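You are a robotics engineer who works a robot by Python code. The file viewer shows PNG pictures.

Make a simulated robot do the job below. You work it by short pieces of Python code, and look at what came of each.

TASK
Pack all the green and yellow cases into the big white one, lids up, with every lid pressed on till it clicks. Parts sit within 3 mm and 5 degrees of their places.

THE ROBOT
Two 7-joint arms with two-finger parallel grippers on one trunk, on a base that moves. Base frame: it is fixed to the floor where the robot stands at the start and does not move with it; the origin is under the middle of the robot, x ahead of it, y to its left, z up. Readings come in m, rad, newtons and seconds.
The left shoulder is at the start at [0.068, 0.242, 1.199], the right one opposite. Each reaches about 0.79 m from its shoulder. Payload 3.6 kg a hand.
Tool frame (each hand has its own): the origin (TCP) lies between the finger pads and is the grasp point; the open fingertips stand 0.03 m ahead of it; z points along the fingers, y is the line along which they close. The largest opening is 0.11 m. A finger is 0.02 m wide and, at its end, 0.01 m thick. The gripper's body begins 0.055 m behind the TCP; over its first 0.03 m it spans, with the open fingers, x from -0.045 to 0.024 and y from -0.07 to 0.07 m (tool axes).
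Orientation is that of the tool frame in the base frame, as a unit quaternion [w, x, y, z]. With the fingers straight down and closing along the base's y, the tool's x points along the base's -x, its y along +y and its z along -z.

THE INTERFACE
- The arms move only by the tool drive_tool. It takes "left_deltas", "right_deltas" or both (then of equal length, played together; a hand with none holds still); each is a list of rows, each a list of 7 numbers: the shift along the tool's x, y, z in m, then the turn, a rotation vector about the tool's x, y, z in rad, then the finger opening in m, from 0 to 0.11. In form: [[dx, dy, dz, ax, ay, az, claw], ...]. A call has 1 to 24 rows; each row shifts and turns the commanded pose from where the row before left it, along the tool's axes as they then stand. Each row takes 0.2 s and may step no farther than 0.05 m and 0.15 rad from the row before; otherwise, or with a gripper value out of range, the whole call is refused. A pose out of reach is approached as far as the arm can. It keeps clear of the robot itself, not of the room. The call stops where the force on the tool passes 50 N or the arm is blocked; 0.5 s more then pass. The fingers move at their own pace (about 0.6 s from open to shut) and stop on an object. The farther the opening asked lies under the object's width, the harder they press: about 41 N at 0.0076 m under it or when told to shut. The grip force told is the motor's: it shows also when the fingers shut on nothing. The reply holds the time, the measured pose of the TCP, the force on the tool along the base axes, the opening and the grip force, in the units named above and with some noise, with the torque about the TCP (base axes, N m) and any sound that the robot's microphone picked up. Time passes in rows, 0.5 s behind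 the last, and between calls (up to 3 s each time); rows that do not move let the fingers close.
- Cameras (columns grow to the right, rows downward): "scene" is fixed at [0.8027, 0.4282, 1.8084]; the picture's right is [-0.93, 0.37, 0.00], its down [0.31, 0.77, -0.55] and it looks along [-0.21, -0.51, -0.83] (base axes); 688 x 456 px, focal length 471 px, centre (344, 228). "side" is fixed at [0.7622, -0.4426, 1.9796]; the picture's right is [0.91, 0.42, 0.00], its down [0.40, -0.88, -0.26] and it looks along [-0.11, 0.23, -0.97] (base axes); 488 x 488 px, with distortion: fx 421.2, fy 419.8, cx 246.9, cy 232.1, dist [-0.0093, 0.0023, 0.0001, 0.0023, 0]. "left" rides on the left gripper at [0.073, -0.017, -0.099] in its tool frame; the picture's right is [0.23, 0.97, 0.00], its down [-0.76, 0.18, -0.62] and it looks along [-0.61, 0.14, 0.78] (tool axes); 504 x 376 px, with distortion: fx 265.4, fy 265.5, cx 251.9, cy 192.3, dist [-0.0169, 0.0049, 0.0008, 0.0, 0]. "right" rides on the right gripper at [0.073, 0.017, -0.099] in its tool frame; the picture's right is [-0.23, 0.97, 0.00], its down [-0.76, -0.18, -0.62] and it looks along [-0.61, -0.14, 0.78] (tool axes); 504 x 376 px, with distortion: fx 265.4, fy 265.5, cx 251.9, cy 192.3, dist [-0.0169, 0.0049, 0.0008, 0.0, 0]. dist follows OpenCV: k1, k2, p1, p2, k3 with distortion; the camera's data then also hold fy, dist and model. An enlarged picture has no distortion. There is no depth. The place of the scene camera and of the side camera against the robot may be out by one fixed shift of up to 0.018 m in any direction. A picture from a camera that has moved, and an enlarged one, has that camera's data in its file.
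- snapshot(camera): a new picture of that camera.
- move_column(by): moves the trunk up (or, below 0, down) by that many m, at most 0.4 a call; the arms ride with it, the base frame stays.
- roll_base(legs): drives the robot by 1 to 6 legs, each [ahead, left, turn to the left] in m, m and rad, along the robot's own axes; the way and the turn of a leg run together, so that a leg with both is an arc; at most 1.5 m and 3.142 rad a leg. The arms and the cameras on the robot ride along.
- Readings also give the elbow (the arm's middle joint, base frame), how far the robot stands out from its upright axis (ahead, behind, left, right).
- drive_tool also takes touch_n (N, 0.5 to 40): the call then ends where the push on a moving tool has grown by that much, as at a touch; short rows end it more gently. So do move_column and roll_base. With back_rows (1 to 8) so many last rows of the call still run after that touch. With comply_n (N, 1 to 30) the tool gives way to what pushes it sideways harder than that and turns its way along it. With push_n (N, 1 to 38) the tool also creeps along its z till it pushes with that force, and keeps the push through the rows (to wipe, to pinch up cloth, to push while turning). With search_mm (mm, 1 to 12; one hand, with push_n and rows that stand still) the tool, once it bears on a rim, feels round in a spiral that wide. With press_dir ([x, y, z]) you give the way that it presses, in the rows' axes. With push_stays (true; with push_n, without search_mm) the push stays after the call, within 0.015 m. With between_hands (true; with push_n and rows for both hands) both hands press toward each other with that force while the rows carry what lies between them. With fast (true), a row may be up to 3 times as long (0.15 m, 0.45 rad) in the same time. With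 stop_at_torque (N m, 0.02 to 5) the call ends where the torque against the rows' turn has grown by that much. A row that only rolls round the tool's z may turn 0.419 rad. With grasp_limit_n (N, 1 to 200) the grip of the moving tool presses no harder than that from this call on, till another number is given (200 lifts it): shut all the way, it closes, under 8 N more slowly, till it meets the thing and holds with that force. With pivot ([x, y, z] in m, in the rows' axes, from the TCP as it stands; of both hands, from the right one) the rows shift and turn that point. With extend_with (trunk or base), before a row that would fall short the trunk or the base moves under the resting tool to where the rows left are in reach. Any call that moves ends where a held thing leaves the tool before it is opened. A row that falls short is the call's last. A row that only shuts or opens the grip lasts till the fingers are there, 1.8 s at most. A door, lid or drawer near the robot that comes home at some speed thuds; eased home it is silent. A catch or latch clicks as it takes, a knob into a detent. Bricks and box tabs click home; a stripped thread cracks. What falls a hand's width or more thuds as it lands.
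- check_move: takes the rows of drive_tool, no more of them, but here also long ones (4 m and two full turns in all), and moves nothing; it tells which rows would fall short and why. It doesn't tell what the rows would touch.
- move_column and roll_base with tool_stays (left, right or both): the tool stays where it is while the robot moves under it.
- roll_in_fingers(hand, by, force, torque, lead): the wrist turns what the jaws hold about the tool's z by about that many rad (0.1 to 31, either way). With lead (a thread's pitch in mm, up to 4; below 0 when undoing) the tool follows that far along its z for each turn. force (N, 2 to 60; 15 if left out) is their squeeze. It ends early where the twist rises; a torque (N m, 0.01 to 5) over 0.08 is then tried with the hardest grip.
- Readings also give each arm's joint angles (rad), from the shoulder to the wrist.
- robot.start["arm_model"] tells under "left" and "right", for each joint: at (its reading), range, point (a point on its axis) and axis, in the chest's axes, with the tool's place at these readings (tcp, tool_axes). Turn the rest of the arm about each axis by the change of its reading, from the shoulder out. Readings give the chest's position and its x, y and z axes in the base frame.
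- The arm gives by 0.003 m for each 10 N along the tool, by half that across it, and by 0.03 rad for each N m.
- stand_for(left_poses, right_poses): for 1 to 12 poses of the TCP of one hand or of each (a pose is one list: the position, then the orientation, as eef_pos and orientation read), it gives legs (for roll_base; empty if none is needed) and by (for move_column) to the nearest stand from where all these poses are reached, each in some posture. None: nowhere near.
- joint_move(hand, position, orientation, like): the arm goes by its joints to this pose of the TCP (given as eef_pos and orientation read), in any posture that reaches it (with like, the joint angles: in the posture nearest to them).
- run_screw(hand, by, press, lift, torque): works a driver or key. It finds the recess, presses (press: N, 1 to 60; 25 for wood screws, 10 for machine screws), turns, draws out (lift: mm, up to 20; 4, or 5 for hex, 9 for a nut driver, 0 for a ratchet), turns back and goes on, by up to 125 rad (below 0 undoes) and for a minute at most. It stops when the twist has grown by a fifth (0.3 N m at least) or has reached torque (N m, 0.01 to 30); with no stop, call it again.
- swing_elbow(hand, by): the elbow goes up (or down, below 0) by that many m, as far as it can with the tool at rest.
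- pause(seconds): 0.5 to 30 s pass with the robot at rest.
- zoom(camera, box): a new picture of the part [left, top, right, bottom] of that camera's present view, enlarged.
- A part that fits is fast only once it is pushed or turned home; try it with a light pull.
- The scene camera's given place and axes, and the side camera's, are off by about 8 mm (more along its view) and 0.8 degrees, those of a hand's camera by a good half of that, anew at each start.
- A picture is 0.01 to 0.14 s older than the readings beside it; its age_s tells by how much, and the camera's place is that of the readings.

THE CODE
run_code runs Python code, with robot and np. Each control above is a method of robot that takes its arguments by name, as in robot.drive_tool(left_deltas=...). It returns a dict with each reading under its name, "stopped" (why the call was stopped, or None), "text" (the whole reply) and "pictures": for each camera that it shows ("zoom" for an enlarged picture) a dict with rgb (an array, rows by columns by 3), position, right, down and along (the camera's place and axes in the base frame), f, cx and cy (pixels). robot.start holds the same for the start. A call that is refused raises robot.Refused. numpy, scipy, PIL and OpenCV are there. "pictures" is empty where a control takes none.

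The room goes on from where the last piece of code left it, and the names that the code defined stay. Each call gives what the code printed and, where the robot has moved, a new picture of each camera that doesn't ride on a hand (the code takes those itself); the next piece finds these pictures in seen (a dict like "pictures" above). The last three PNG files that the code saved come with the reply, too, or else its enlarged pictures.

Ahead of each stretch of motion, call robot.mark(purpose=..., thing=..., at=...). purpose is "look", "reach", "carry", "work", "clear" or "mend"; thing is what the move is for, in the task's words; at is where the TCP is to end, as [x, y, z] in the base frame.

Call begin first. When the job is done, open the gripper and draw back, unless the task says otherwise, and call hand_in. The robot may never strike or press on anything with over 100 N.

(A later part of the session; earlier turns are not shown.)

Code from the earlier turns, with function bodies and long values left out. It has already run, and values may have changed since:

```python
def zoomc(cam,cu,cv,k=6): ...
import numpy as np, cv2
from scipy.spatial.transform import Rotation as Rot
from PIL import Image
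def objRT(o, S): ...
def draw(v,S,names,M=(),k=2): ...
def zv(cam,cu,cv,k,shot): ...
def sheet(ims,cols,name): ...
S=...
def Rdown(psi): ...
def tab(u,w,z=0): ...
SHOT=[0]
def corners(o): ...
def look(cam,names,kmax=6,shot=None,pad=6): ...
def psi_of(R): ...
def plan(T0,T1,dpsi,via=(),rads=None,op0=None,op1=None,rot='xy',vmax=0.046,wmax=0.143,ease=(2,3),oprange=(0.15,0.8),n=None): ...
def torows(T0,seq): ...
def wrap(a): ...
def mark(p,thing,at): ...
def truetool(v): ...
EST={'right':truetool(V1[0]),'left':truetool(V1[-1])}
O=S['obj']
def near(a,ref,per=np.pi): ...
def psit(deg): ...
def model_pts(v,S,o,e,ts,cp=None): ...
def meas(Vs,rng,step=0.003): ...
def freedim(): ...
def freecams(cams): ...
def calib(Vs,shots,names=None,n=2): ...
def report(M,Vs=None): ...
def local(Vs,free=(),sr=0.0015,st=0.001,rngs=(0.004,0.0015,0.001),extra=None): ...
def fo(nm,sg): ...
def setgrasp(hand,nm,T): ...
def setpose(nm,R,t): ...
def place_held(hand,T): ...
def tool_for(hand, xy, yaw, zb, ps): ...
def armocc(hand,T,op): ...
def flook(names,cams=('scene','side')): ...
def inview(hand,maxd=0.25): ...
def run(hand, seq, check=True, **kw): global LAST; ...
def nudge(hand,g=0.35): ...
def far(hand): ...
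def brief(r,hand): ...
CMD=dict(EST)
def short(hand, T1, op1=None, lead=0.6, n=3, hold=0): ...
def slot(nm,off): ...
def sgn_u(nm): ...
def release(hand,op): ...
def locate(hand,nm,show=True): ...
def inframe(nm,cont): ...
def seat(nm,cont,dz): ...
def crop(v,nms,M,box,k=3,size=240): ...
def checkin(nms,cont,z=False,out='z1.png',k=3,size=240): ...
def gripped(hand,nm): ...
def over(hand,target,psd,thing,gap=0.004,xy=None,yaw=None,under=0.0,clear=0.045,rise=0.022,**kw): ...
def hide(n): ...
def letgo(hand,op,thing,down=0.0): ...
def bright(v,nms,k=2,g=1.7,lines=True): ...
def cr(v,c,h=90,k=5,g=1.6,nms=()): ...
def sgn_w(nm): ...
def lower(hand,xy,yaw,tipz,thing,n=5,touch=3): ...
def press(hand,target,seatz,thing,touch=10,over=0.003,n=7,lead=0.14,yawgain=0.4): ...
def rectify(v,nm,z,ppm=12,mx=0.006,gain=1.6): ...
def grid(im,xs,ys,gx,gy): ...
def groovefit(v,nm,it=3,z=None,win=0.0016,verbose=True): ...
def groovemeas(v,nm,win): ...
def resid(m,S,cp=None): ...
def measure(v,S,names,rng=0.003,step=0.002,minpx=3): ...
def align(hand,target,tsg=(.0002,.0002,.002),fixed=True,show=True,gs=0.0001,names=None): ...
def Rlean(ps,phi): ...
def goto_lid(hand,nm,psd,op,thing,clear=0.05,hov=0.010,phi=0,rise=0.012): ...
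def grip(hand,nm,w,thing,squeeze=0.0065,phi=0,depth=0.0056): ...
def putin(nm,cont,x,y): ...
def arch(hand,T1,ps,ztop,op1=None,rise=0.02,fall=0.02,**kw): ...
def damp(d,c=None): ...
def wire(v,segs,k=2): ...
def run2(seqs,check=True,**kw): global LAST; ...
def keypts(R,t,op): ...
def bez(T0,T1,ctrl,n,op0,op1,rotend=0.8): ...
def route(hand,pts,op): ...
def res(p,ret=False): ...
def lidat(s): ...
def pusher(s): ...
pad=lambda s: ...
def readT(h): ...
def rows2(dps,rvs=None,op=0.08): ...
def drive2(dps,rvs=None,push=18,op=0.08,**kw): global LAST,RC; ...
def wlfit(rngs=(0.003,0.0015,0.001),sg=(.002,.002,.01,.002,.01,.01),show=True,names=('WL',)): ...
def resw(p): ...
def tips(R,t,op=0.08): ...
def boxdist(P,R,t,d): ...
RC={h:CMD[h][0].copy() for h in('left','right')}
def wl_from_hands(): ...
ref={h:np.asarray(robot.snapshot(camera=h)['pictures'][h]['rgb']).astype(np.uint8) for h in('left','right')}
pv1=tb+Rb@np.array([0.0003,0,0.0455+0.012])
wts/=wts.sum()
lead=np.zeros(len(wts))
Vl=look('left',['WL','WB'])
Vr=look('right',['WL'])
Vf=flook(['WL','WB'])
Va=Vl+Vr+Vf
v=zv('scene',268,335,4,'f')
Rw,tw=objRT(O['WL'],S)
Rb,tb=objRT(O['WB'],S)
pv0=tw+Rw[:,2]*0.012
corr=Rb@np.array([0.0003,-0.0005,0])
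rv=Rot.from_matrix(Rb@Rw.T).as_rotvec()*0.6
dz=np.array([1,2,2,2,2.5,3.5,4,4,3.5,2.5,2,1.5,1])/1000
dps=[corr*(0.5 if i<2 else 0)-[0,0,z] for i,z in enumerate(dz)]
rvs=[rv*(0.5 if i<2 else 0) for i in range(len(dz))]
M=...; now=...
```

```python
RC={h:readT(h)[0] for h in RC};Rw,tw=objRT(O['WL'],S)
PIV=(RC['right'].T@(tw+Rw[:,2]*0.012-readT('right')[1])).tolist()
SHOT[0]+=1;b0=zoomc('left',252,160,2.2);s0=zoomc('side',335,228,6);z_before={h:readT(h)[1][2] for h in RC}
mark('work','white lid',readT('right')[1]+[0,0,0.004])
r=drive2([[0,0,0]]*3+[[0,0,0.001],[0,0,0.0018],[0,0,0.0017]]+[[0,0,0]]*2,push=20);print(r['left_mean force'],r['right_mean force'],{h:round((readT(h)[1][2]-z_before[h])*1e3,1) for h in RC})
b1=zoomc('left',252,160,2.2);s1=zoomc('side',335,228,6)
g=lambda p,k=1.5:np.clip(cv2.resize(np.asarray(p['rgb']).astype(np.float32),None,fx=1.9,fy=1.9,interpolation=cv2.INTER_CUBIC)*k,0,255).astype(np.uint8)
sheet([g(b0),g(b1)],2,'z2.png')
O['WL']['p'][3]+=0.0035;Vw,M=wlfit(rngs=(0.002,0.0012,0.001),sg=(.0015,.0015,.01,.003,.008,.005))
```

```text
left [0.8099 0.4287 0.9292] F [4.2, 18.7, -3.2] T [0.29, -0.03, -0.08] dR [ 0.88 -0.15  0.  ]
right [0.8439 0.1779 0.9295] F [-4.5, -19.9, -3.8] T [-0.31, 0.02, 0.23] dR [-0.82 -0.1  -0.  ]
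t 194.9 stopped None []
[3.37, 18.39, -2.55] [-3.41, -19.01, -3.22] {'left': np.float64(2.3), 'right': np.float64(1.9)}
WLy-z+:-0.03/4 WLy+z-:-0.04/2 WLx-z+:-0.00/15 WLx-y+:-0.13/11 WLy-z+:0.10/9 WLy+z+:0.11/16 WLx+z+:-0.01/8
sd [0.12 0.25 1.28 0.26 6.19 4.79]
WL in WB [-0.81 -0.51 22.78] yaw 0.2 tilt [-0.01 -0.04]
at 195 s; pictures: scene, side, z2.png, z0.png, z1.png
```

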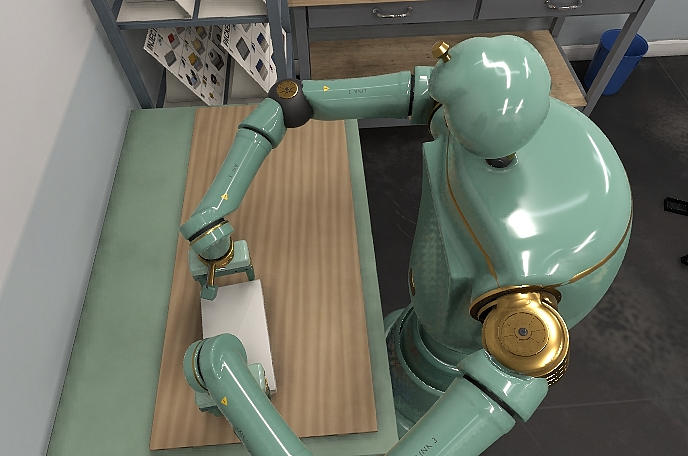

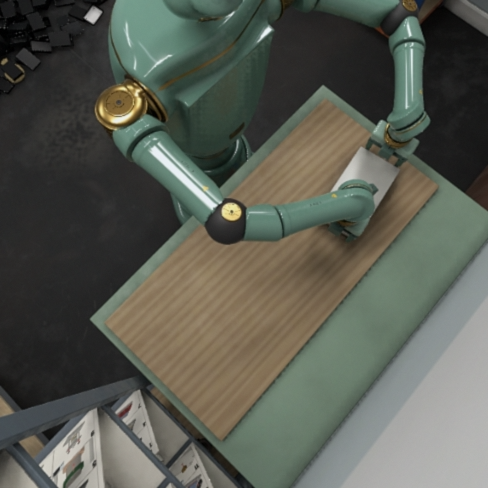

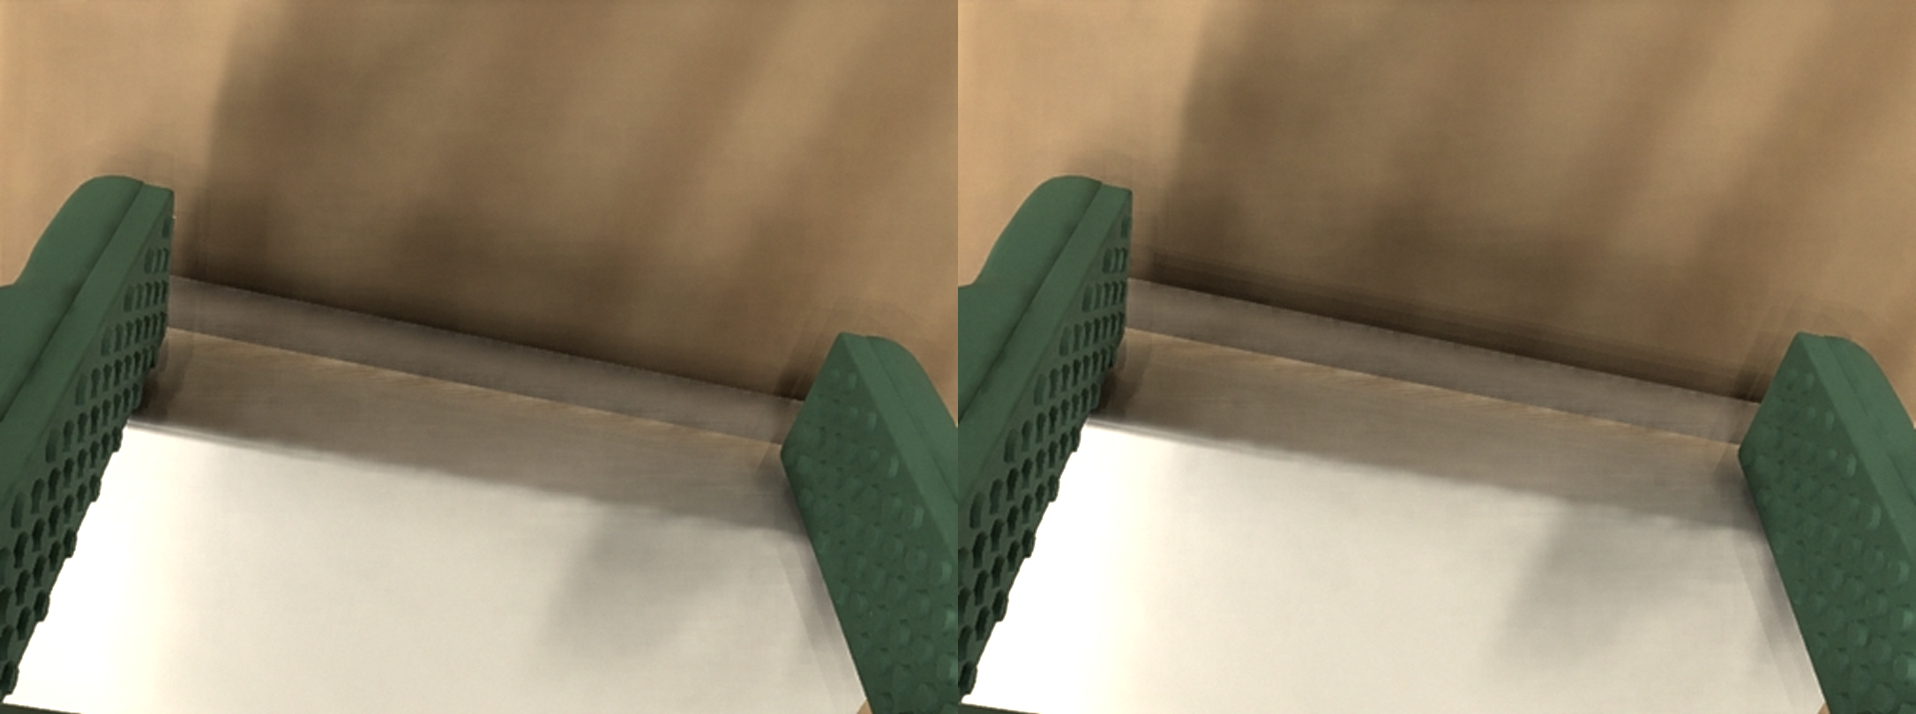

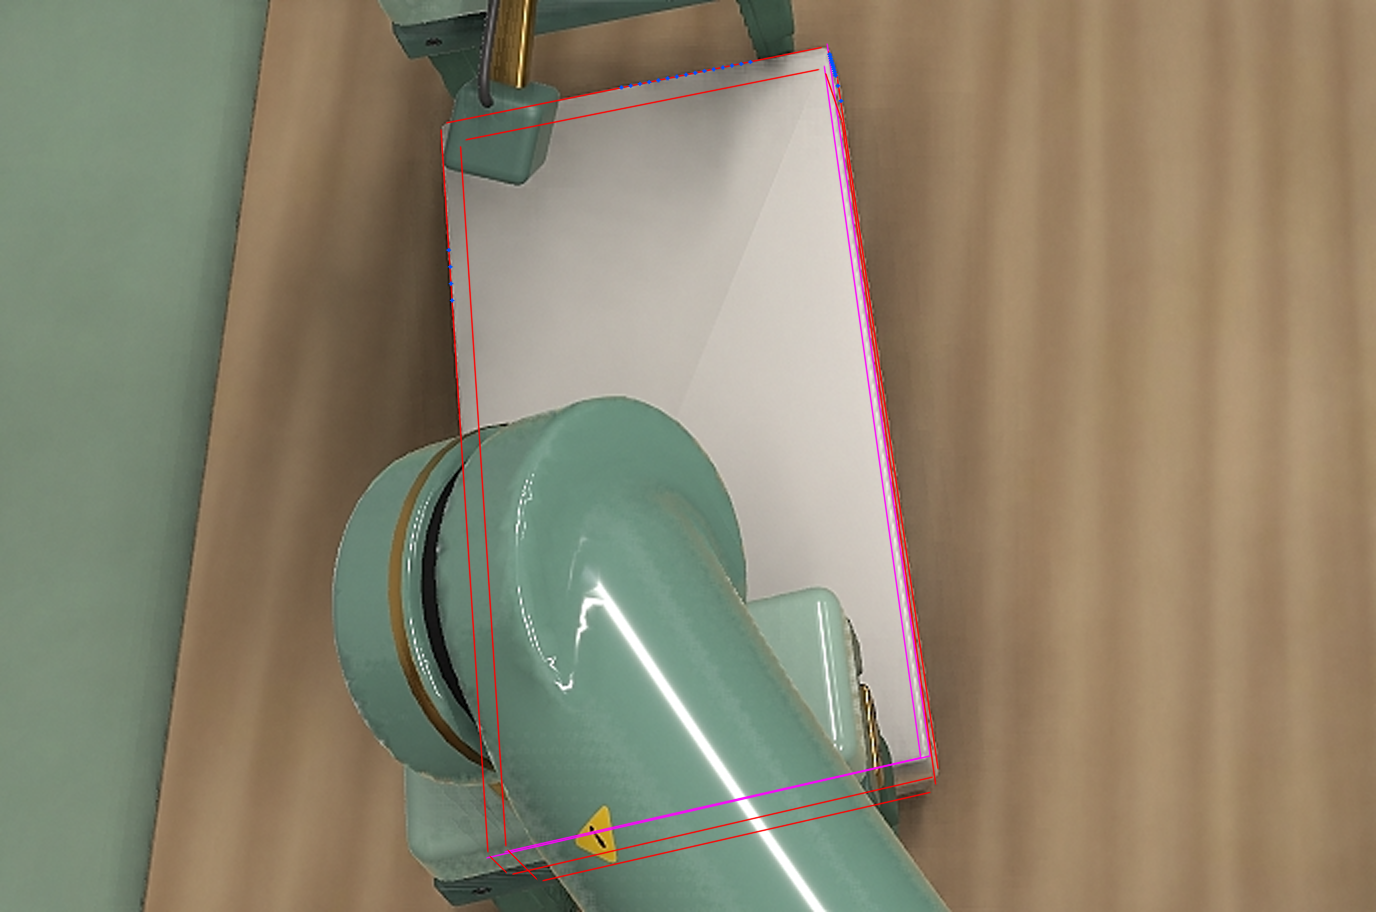

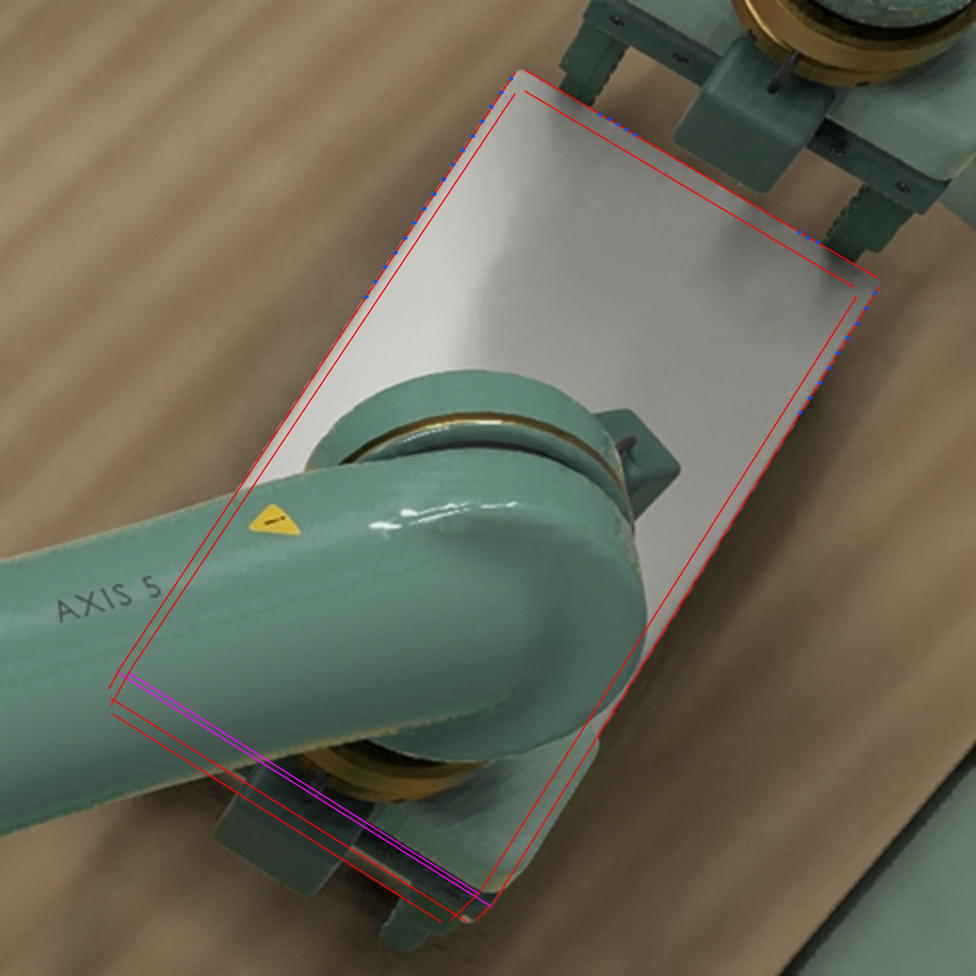

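```python
mark('carry','white case',readT('right')[1]-[0,0,0.002])
r=drive2([[0,0,-0.0018],[0,0,-0.002],[0,0,-0.0017]],push=20)
Rb,tb=objRT(O['WB'],S);ax=Rb[:,0];ay=Rb[:,1]
seqs={}
for h,sg in(('left',1),('right',-1)):
    t=readT(h)[1];EST[h]=(RC[h].copy(),t-sg*ax*0.003);CMD[h]=EST[h]
    pre=[(RC[h],t+sg*ax*0.002,0.08),(RC[h],t+sg*ax*0.010+[0,0,0.003],0.08)]
    end=tab(0.70,0.56,1.04) if sg>0 else tab(0.70,-0.06,1.04)
    R1=Rdown(near(O['WB']['p'][2],psit(-82),np.pi));p1=pre[-1][1]
    seqs[h]=pre+bez((RC[h],p1),(R1,end),[p1+sg*ax*0.03+[0,0,0.09]],11,0.08,0.105)
    print(h,[round(boxdist(tips(*a),Rb,tb,[0.234,0.1257,0.044])*1e3) for a in seqs[h]],np.abs(np.array(torows(EST[h],seqs[h]))[:,:3]).max())
mark('clear','white case',seqs['right'][-1][1]);r=run2(seqs);brief(r,'left');brief(r,'right')
O['WL']['p'][3]=0.0195;Vw,M=wlfit(rngs=(0.002,0.0012,0.001),sg=(.002,.002,.01,.003,.01,.01))
```

```text
left [0.8094 0.4293 0.9264] F [5.1, 20.9, 2.3] T [0.3, 0.02, -0.16] dR [ 0.88 -0.15  0.  ]
right [0.8443 0.1784 0.9279] F [-3.3, -21.3, 2.8] T [-0.22, 0.11, 0.22] dR [-0.57 -0.03  0.07]
t 195.8 stopped None []
left [2, 10, 11, 16, 27, 47, 70, 93, 116, 138, 156, 168, 172] 0.020486707435209802
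right [2, 10, 12, 17, 31, 53, 81, 112, 146, 179, 208, 232, 241] 0.03317921721925961
t 198.8 left pos [0.8325, 0.3177, 1.0407] read-est mm [-4.1 -4.4  0.7] deg [ 0.07 -0.09  0.04] F [0.0, 0.5, -0.3] T [0.02, -0.01, -0.01] open 0.1052 grip 0.1
   q [1.496, 1.319, -1.229, 2.162, 2.337, -2.128, 0.155] elbow(tab) [0.488 0.748 1.186] chest [0.4029, 0.0961, 1.2023] stopped None
t 198.8 right pos [0.6468, -0.2666, 1.0383] read-est mm [-2.3  2.3 -1.7] deg [ 0.24 -0.1   0.29] F [-0.2, 0.6, -0.5] T [0.01, -0.01, 0.0] open 0.1046 grip 0.1
   q [2.044, 1.091, -1.866, 2.185, -1.998, 1.791, -1.223] elbow(tab) [ 0.528 -0.295  1.25 ] chest [0.4029, 0.0961, 1.2023] stopped None
WLy-z+:-0.10/40 WLy+z-:-0.17/39 WLx-z+:0.01/40 WLx-y+:-0.20/11 WLx+y-:-0.02/11 WLy-z+:0.14/40 WLy+z+:0.10/40 WLx+z+:0.00/40 WLx-y-:-0.09/11 WLx-y+:0.00/11
sd [0.11 0.23 1.03 0.25 5.53 5.14]
WL in WB [-0.55  0.28 20.38] yaw 0.13 tilt [-0.02 -0.02]
at 199 s; pictures: scene, side, z0.png, z1.png
```

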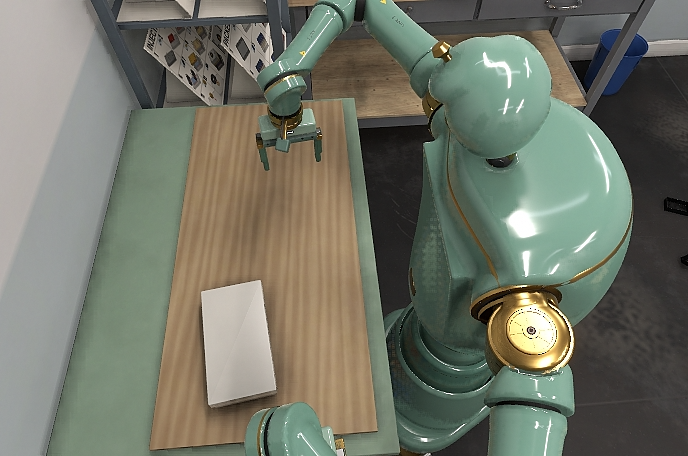

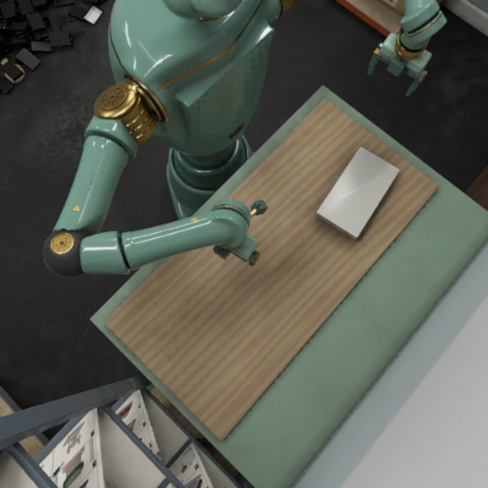

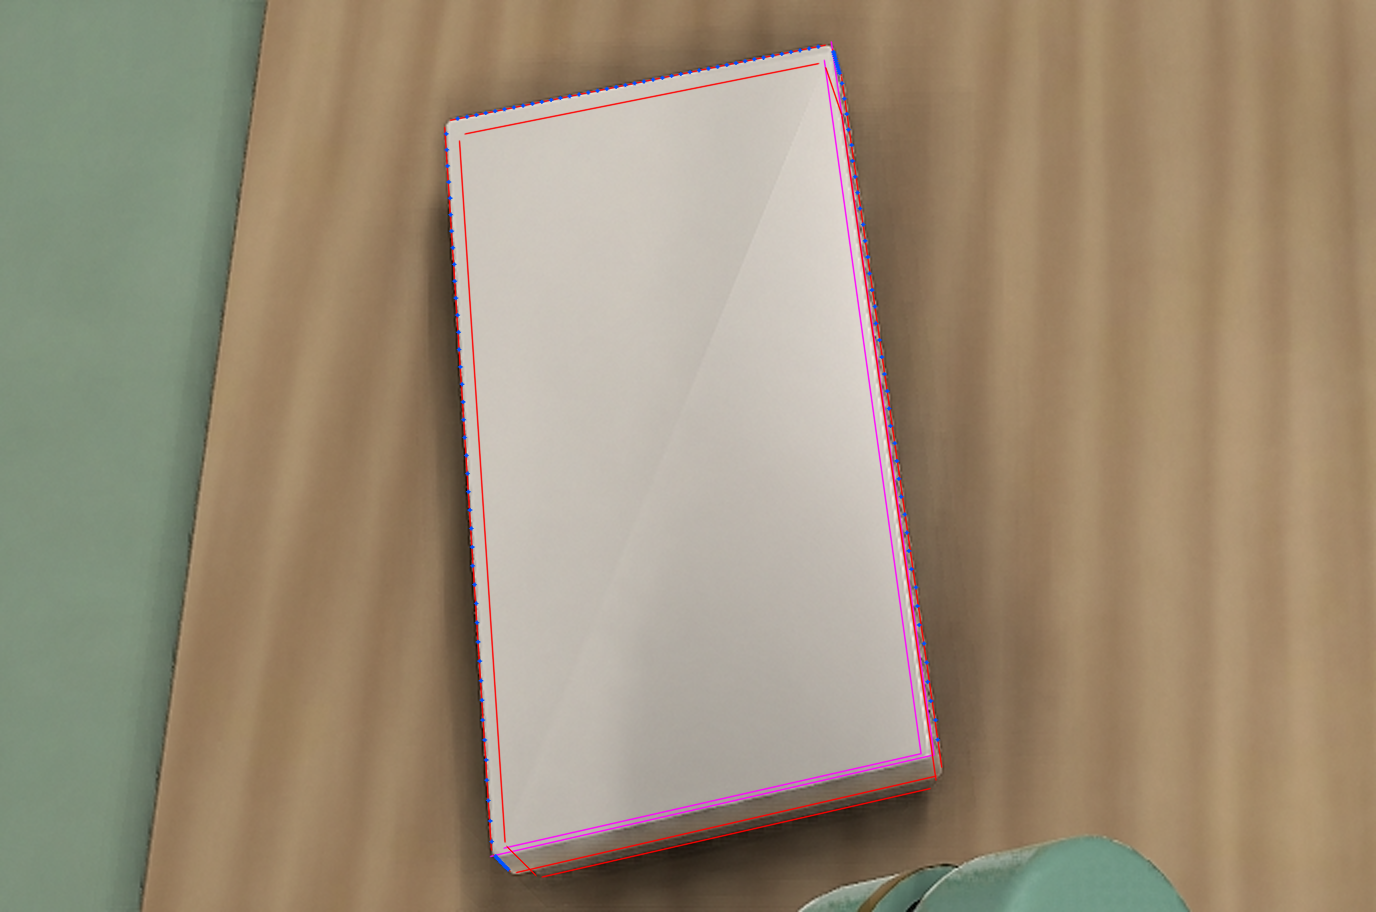

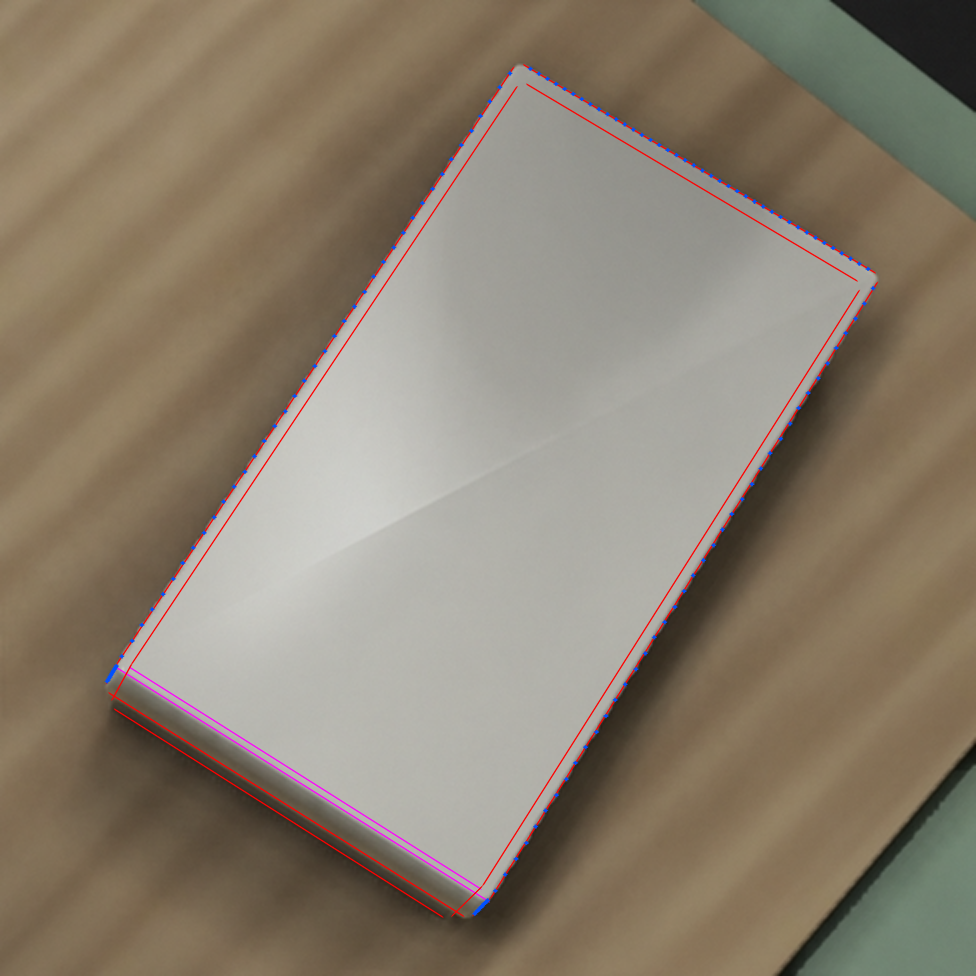

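Request:
hand_in()

```text
Handed in.
```

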